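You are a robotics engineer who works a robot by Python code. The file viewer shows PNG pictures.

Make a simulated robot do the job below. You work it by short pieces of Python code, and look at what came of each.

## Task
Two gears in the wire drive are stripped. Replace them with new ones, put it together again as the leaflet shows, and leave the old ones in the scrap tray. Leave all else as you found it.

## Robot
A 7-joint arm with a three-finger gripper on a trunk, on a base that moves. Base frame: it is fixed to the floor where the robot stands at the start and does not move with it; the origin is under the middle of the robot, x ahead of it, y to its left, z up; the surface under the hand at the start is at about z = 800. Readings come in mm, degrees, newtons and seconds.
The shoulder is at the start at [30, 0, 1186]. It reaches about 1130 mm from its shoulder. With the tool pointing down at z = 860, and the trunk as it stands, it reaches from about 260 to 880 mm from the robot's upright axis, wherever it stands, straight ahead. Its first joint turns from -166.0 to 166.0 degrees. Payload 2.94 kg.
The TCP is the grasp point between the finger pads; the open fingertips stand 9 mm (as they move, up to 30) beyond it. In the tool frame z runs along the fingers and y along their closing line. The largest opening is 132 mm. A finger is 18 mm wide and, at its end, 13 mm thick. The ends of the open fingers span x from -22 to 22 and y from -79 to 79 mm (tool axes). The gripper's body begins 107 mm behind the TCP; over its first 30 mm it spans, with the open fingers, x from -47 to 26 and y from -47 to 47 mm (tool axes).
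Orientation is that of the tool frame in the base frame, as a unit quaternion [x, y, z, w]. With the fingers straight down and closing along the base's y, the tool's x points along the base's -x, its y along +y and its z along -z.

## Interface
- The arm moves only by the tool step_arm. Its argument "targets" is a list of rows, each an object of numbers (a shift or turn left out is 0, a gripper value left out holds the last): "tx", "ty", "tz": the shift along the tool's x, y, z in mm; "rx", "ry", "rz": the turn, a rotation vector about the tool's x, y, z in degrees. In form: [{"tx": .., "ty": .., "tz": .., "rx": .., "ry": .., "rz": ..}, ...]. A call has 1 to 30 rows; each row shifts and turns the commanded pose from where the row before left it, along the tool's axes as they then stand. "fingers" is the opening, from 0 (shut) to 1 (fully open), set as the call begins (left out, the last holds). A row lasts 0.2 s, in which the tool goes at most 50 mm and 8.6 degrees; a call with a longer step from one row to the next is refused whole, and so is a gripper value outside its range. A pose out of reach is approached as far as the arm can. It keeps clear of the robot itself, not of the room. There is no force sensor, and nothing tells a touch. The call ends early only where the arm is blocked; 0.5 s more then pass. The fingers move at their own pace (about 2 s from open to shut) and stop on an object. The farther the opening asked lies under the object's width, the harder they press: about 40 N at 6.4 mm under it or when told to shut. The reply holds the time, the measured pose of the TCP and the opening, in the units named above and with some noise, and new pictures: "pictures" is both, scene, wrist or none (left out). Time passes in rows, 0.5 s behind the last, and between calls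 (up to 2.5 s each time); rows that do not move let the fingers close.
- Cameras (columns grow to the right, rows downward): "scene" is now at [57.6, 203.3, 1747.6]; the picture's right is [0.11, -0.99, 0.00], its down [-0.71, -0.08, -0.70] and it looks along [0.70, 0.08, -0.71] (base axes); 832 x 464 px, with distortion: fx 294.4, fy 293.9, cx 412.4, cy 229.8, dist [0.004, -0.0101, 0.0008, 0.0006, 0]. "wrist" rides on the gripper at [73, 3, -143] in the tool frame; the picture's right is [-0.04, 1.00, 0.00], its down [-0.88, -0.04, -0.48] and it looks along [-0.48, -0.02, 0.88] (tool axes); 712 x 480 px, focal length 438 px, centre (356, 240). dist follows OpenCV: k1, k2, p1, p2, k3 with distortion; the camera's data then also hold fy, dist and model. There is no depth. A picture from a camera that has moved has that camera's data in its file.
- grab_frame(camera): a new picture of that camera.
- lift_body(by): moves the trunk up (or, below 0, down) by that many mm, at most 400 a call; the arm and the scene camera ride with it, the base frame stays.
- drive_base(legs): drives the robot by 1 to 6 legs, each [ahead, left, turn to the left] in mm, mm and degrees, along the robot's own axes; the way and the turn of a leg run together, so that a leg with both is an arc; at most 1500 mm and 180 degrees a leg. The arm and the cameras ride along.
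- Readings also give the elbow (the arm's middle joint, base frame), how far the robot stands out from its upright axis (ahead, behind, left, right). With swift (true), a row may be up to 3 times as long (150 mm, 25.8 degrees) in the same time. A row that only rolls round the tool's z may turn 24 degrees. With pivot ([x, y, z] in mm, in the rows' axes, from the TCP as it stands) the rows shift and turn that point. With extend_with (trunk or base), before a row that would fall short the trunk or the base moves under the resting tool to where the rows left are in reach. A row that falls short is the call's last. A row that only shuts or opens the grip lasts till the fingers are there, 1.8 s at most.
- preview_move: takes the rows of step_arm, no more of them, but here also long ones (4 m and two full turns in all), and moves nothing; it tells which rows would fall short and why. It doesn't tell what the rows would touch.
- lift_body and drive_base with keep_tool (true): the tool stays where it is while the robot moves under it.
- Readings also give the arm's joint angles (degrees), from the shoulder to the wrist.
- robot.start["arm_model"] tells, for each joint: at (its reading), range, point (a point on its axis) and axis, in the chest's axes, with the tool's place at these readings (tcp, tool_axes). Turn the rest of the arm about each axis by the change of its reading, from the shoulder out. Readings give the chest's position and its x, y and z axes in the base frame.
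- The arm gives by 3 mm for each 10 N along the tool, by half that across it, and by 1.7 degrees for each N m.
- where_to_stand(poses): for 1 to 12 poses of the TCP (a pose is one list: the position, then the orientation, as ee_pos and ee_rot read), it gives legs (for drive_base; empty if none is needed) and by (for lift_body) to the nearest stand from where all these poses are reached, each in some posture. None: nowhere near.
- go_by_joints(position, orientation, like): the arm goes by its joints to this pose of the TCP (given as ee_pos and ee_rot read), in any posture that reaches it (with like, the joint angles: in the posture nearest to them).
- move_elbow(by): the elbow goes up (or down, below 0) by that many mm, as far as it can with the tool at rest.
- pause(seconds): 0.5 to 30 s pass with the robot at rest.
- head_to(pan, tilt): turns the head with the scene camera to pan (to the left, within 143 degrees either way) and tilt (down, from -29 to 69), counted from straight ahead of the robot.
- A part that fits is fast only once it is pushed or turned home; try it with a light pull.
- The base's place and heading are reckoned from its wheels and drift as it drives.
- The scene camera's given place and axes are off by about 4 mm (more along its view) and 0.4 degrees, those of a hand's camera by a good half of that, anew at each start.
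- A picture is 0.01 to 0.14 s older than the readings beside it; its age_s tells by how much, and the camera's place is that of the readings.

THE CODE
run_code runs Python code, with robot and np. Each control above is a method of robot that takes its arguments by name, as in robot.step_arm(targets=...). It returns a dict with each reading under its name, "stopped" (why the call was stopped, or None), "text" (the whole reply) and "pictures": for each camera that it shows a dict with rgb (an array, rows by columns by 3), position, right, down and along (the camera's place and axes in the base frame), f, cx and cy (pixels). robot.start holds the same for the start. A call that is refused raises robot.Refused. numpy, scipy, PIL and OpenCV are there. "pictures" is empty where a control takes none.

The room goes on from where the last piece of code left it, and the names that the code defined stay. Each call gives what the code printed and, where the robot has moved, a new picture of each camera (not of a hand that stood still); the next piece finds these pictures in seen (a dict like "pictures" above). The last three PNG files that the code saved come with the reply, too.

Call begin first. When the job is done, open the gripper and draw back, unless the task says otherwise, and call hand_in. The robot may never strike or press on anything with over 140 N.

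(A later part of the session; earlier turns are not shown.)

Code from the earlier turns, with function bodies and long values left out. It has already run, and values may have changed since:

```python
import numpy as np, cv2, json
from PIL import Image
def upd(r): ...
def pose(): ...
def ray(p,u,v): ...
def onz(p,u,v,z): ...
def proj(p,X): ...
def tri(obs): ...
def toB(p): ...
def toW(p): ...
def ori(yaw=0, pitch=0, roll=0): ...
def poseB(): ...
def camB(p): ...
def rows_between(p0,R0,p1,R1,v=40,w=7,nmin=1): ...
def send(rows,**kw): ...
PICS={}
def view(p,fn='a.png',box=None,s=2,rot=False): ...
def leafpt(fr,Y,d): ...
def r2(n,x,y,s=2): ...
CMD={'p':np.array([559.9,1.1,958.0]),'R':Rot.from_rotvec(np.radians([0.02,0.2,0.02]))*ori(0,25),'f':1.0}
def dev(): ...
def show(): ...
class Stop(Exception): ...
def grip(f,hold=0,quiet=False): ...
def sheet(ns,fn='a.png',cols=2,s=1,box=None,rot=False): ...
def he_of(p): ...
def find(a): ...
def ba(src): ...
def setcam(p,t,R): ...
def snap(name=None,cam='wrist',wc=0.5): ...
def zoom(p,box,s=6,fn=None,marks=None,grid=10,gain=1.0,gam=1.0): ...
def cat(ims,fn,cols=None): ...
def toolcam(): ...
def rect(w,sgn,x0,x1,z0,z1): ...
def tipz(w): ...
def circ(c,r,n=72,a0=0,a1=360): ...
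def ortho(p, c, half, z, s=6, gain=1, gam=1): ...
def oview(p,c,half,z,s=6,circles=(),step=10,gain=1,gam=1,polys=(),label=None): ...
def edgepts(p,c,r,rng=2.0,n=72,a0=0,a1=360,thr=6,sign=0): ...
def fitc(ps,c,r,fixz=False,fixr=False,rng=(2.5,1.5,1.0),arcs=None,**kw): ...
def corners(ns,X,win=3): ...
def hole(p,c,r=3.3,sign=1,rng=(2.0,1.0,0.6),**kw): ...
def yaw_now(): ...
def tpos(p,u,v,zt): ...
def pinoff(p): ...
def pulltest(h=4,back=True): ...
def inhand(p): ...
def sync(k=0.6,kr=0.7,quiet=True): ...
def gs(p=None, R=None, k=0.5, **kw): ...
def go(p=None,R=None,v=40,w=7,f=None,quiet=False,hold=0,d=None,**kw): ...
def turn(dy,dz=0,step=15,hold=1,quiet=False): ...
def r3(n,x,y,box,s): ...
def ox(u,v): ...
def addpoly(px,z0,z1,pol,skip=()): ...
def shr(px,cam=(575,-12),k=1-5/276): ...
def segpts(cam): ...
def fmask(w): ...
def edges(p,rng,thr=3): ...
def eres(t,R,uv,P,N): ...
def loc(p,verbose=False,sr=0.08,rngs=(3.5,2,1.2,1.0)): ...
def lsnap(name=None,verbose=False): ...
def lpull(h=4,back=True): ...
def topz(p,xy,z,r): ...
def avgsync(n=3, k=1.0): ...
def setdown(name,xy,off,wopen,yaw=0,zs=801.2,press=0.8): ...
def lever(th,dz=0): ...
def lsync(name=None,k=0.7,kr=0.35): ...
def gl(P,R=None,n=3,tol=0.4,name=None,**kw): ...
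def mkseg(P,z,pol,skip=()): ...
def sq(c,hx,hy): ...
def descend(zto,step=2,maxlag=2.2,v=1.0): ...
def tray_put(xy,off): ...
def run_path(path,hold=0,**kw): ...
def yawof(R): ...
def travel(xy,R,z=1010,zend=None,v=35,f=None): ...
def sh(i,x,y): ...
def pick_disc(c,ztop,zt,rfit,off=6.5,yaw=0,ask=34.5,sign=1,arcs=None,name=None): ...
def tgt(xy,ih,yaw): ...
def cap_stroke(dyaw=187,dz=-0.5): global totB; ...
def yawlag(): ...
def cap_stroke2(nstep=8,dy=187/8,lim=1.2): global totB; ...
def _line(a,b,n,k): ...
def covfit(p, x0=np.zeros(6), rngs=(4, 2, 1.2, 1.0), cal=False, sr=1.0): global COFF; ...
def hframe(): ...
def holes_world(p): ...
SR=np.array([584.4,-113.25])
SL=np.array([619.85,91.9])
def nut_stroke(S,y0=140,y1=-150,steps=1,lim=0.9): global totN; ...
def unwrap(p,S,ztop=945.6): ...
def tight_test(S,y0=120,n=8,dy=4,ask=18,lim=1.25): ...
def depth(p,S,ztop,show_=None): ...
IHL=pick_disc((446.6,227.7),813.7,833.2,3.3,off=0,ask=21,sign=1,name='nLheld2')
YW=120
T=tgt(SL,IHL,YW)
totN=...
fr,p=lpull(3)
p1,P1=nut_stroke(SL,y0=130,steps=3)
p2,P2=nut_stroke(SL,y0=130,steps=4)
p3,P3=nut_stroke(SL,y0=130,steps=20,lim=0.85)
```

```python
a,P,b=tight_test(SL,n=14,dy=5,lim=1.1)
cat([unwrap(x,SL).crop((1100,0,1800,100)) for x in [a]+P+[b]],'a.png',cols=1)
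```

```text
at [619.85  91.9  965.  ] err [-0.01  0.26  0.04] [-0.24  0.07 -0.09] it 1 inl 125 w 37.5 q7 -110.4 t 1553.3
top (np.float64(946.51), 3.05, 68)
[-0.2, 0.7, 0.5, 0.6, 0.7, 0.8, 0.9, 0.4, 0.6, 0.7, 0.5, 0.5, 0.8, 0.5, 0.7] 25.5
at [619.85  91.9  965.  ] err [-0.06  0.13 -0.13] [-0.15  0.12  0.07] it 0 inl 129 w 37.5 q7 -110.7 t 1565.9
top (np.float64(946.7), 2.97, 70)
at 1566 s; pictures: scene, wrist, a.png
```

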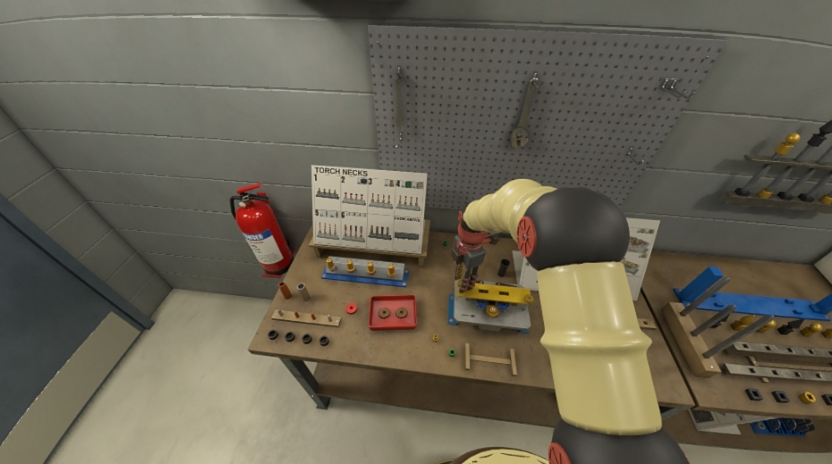

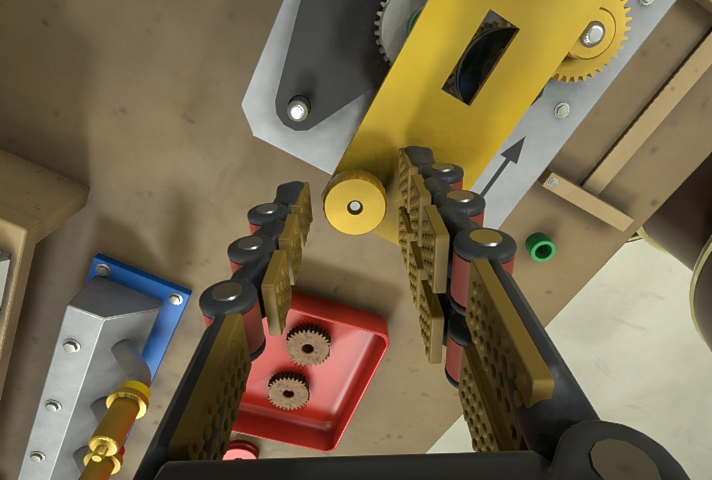

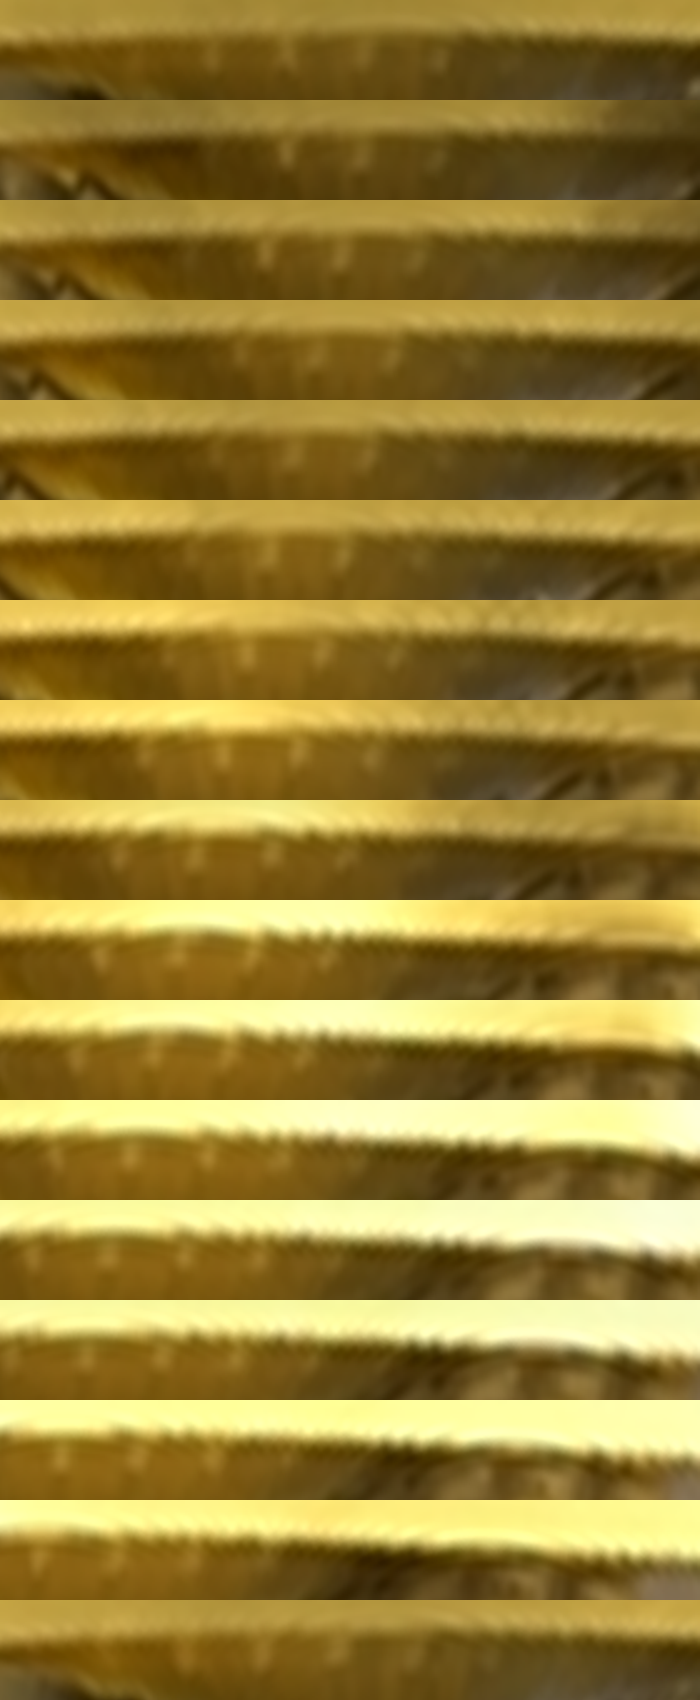

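```python
ims=[]
for nm,S,yw in (('L',SL,120),('R',SR,120)):
    if nm=='R':
        go(d=[0,0,35],v=10,quiet=True); go([*S,1000],ori(yw,0),quiet=True,hold=1); gl([*S,980],ori(yw,0),n=1,v=8)
    p=gl([*S,965.0],ori(yw,0),n=2,tol=0.5,v=5)
    grip(20,hold=2,quiet=True); h0=hole(inhand(snap()),[0,0,-19.4]); fr,q=lpull(4,back=False); h1=hole(inhand(q),[0,0,-19.4]); go(d=[0,0,-4],hold=1,quiet=True)
    print(nm,'free' if fr else 'holds',h0,h1)
    grip(38,hold=1,quiet=True); q=lsnap('fin'+nm)
    c,a=depth(q,S,945.8 if nm=='R' else 945.3)
    a=(a-a.min())/(a.max()-a.min()); im=Image.fromarray((a**0.7*255).astype(np.uint8)).resize((360,360),Image.BICUBIC); ims.append(im)
go(d=[0,0,45],v=10,quiet=True)
cat(ims,'a.png')
```

```text
at [619.85  91.9  965.  ] err [-0.07  0.13 -0.14] [-0.15  0.12  0.07] it 0 inl 129 w 37.5 q7 -110.7 t 1566.8
pull 4 rose 0.12
L holds (array([  0.11,  -0.1 , -19.4 ]), 3.3, 72, 0.05) (array([  0.1 ,  -0.11, -19.4 ]), 3.3, 72, 0.05)
at [ 584.4  -113.25  980.  ] err [-0.08  0.71 -0.23] [0.06 0.   0.04] it 1 inl 223 w 37.9 q7 -131.4 t 1577.6
at [ 584.4  -113.25  965.  ] err [0.11 0.67 0.97] [ 0.02 -0.07  0.05] it 2 inl 210 w 37.9 q7 -131.4 t 1580.6
pull 4 rose 0.0
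R holds (array([ -0.15,  -0.05, -19.4 ]), 3.31, 72, 0.05) (array([ -0.15,  -0.04, -19.4 ]), 3.31, 72, 0.05)
at 1586 s; pictures: scene, wrist, a.png
```

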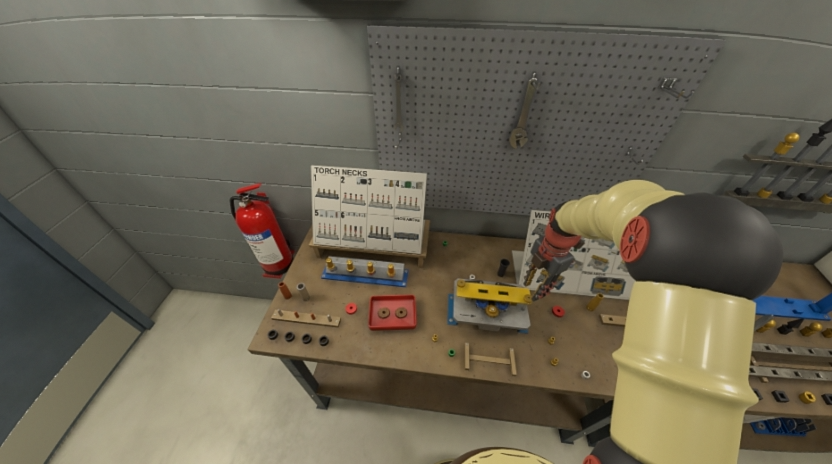

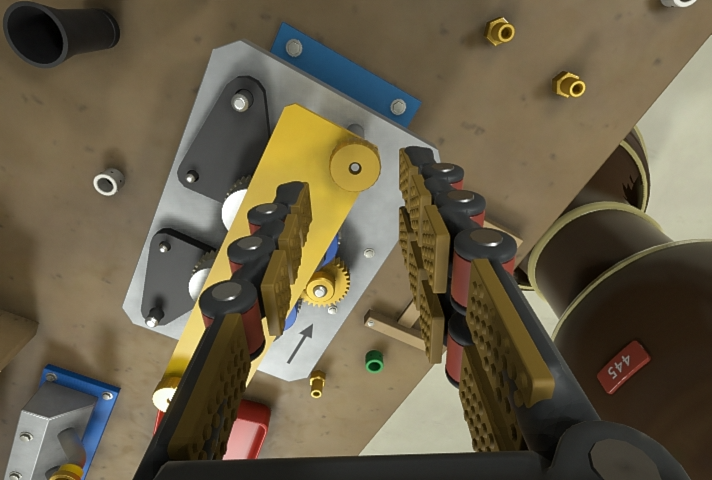

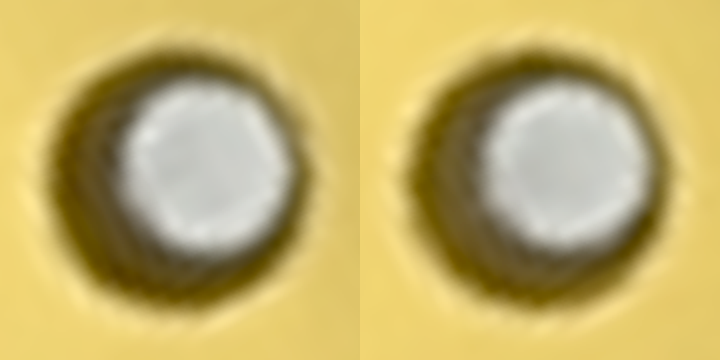

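```python
go([600,0,1060],ori(60,0),f=132,quiet=True)
pairs=[]
for n in ['c0','c5','sR1','sM','sL1']:
    P_,R_=PICS[n]['cmd']
    go([*CMD['p'][:2],max(CMD['p'][2],1040)],quiet=True)
    go([*P_[:2],max(P_[2],1040)],R_,quiet=True); go(P_,R_,hold=3,quiet=True); snap('z_'+n); pairs+=[n,'z_'+n]
sheet(pairs[:4],'a.png',cols=2,s=1.2); sheet(pairs[4:],'b.png',cols=2,s=1.1)
```

```text
at 1610 s; pictures: scene, wrist, a.png, b.png
```

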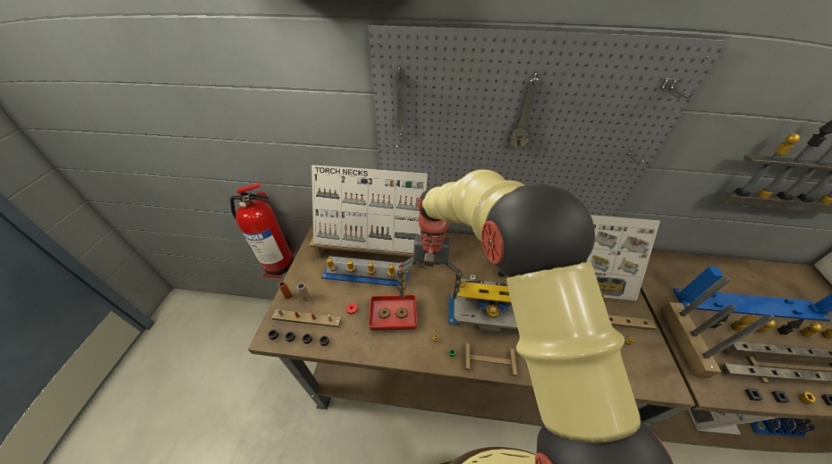

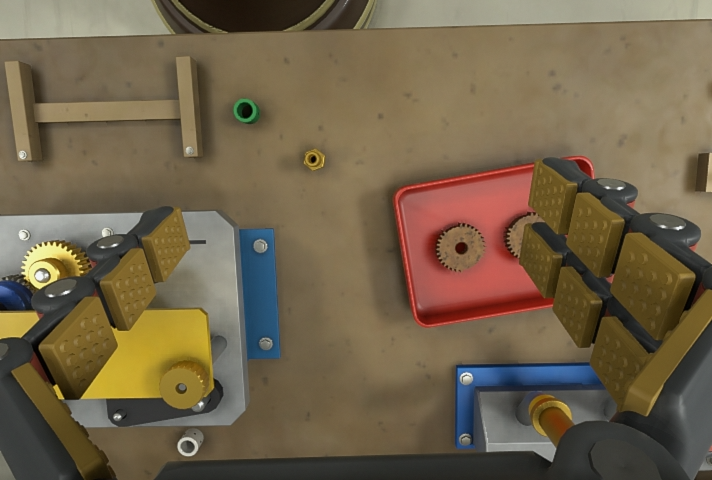

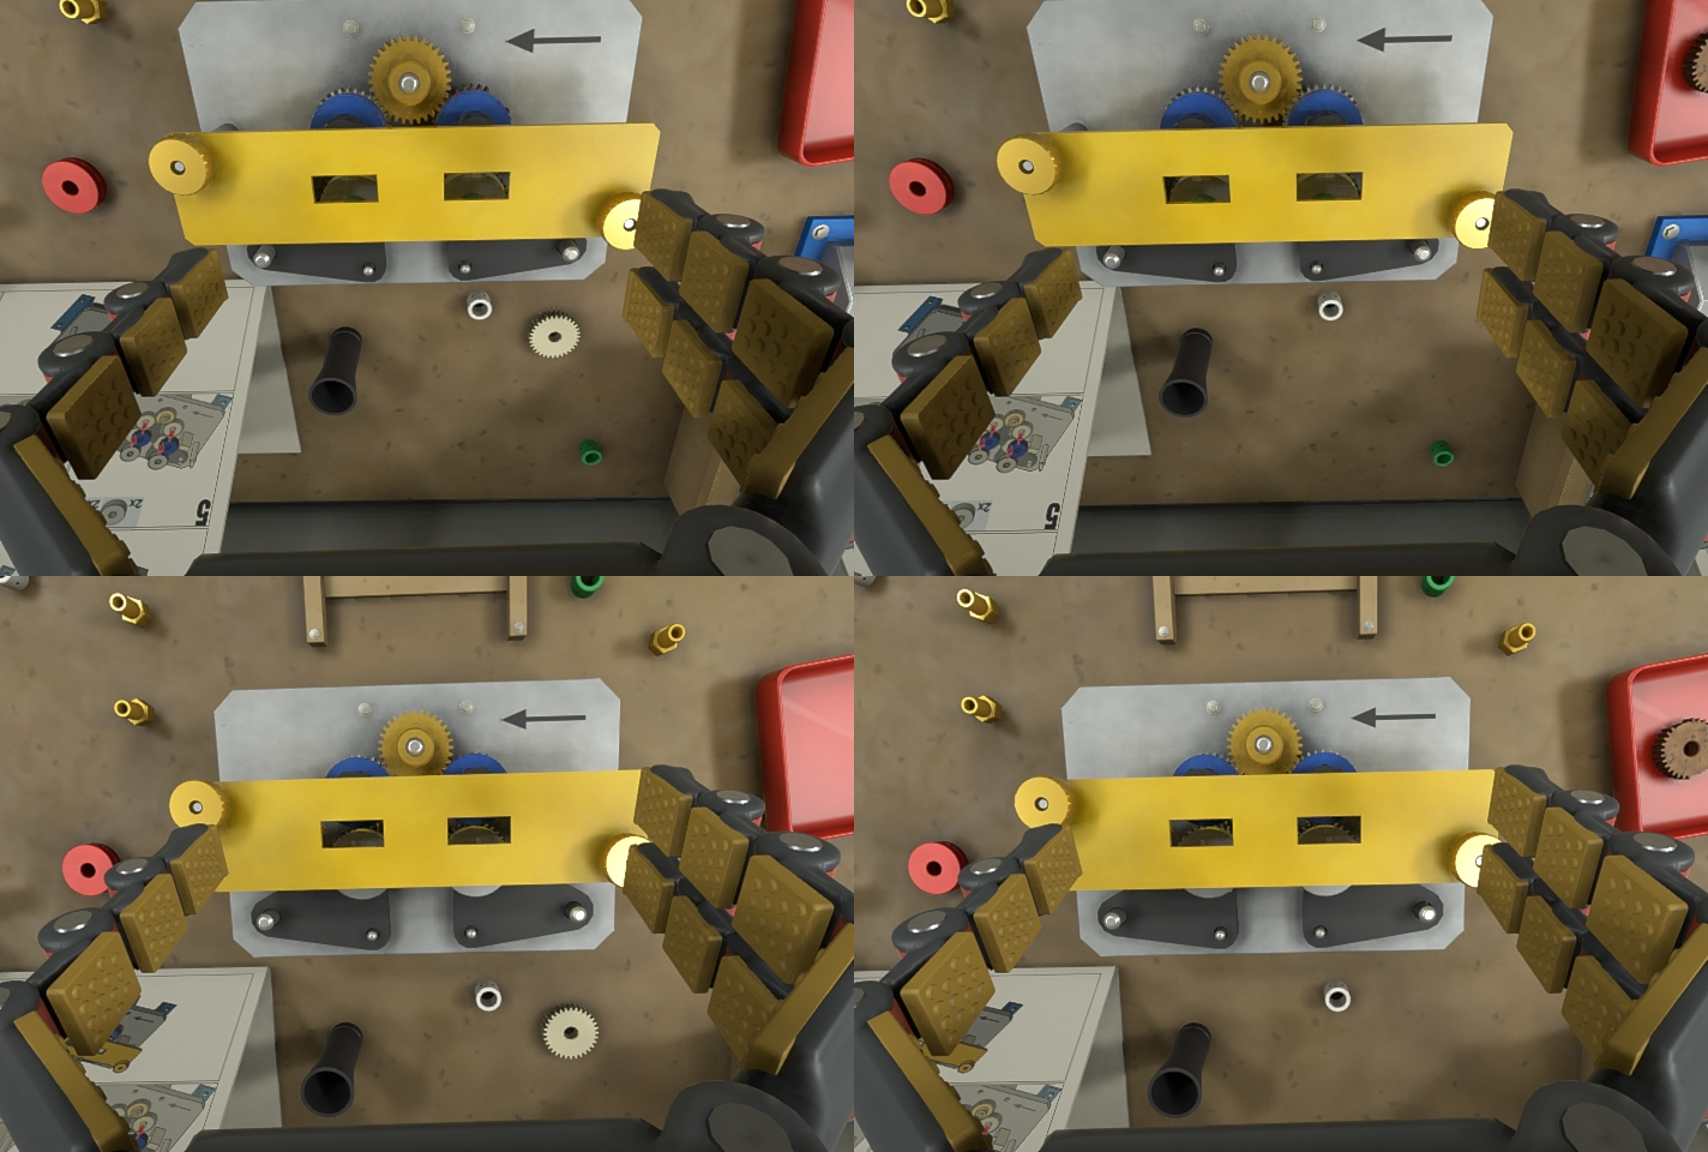

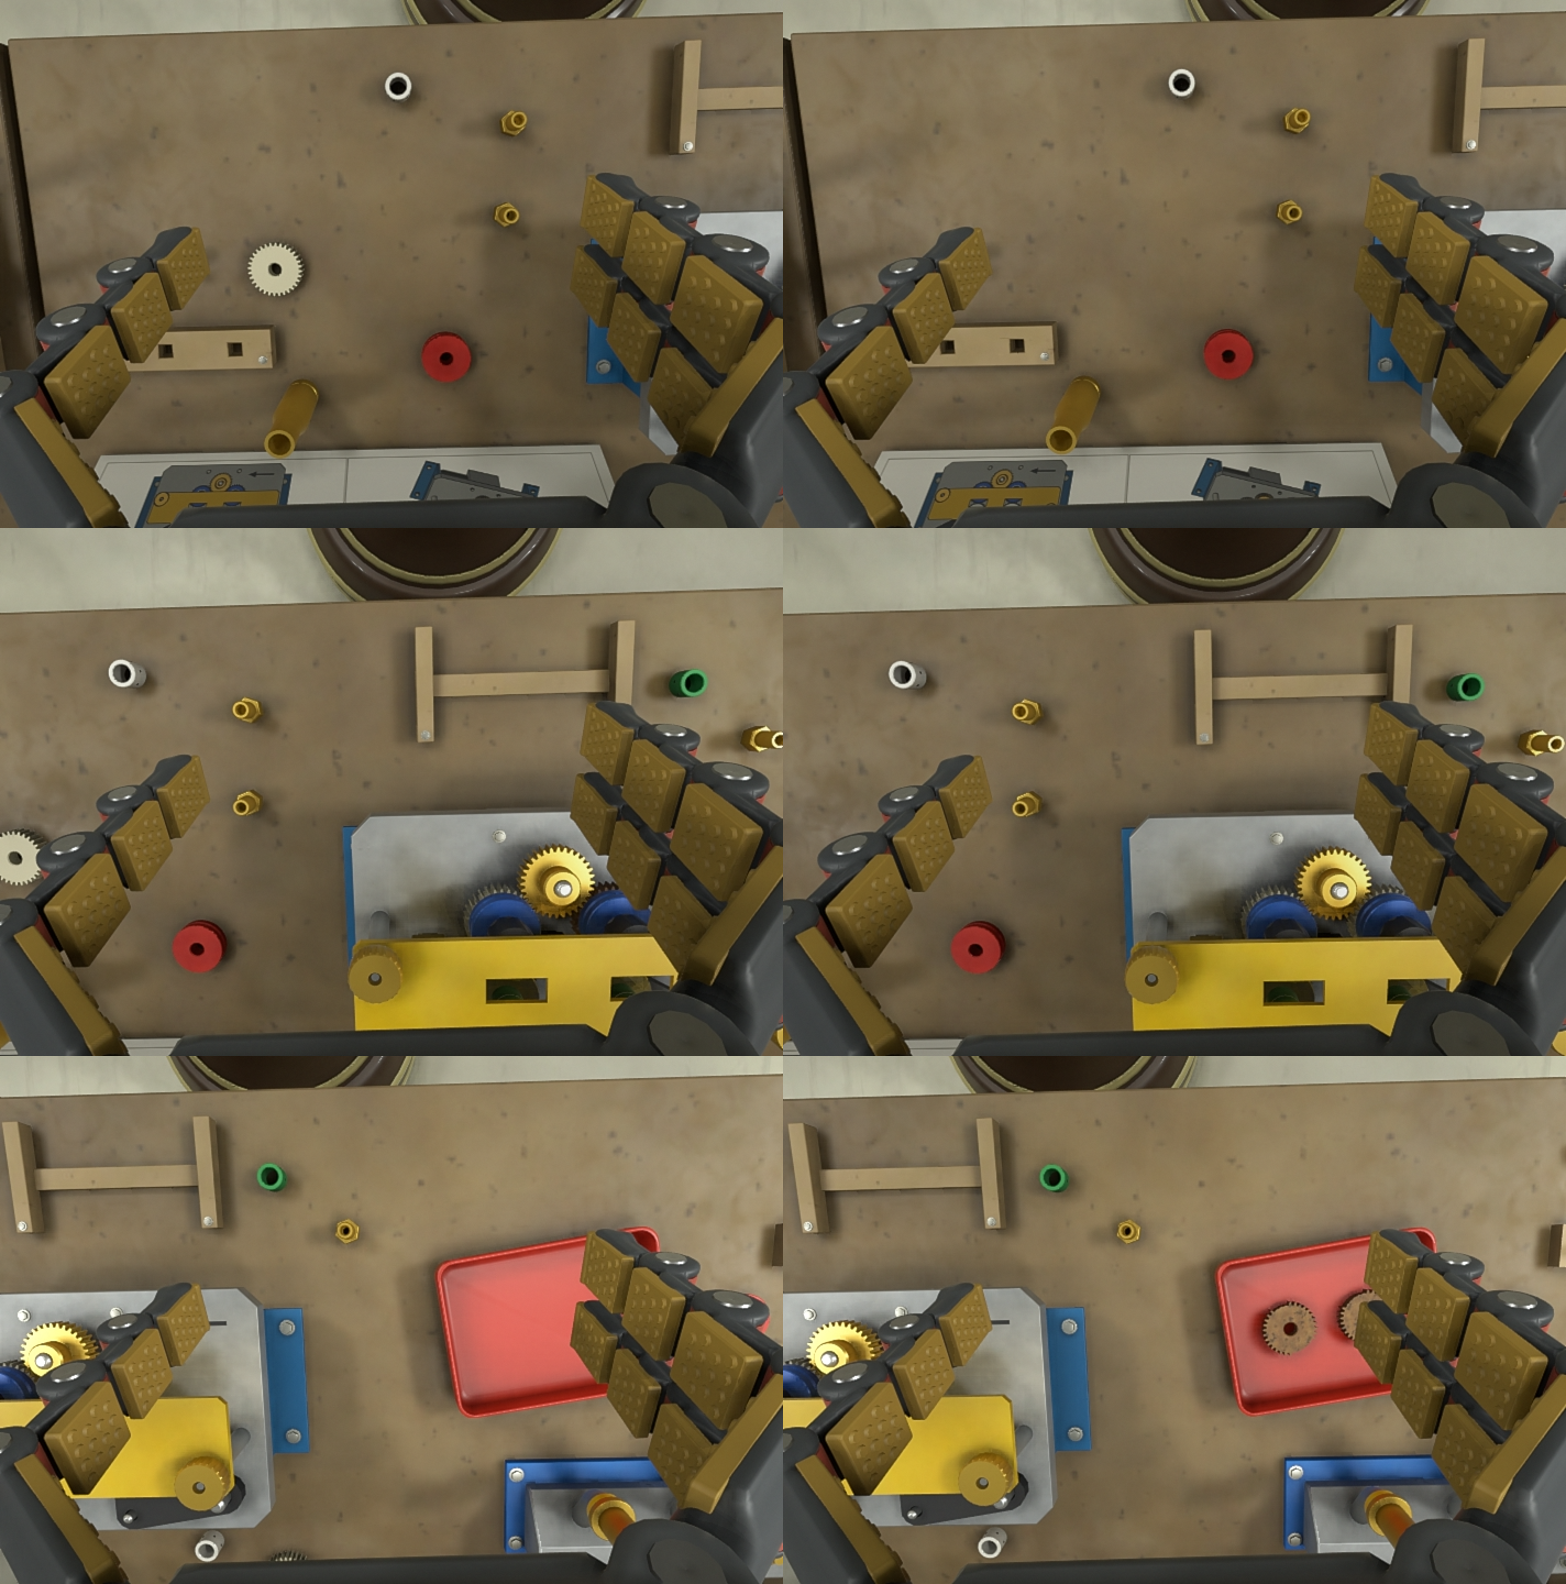

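```python
go([500,200,1100],ori(0,0),quiet=True)
go([470,-330,1120],ori(0,0),hold=3)
robot.pause(seconds=2)
p=snap('final_scene',cam='scene')
view(p,'a.png',box=(240,150,680,420),s=3)
```

```text
t 1615.0 cmd [ 470. -330. 1120.] [0. 0. 0.] dev [ 2.5  0.8 -0.8] [-0.  -0.1 -0.1] w 132.0 q [36.1, 5.4, 26.0, 90.7, 0.2, 57.7, -36.5] trunk -246.0
at 1617 s; pictures: scene, wrist, a.png
```

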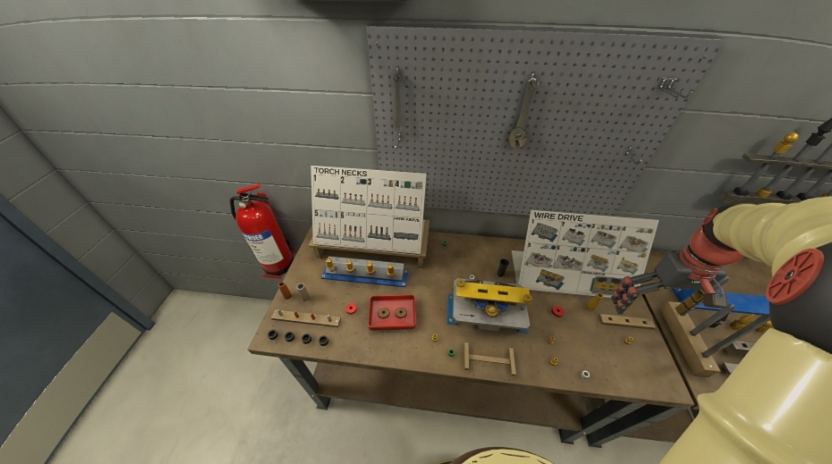

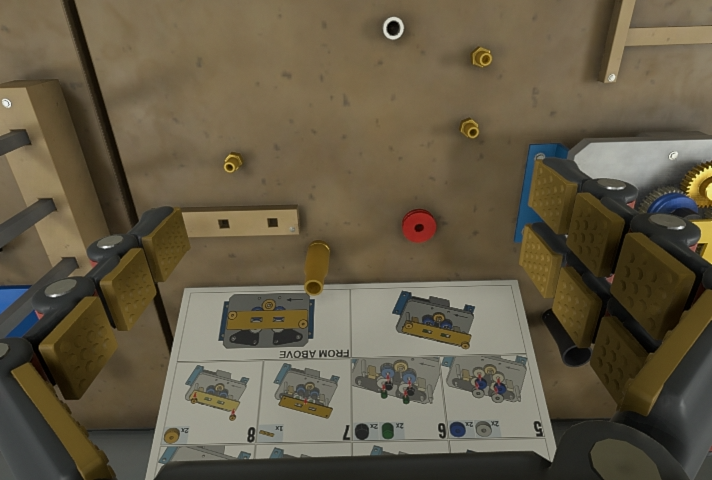

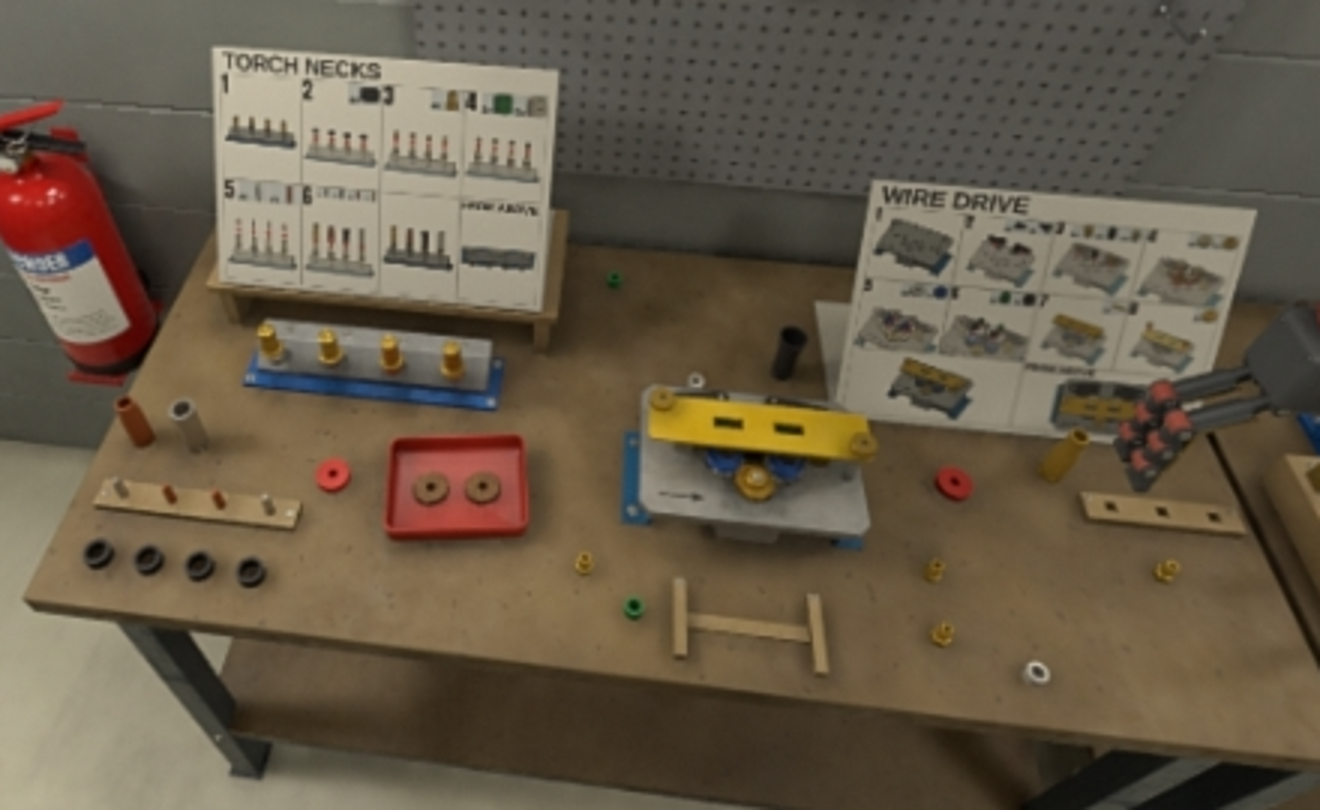

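Request:
hand_in()

```text
Handed in.
```

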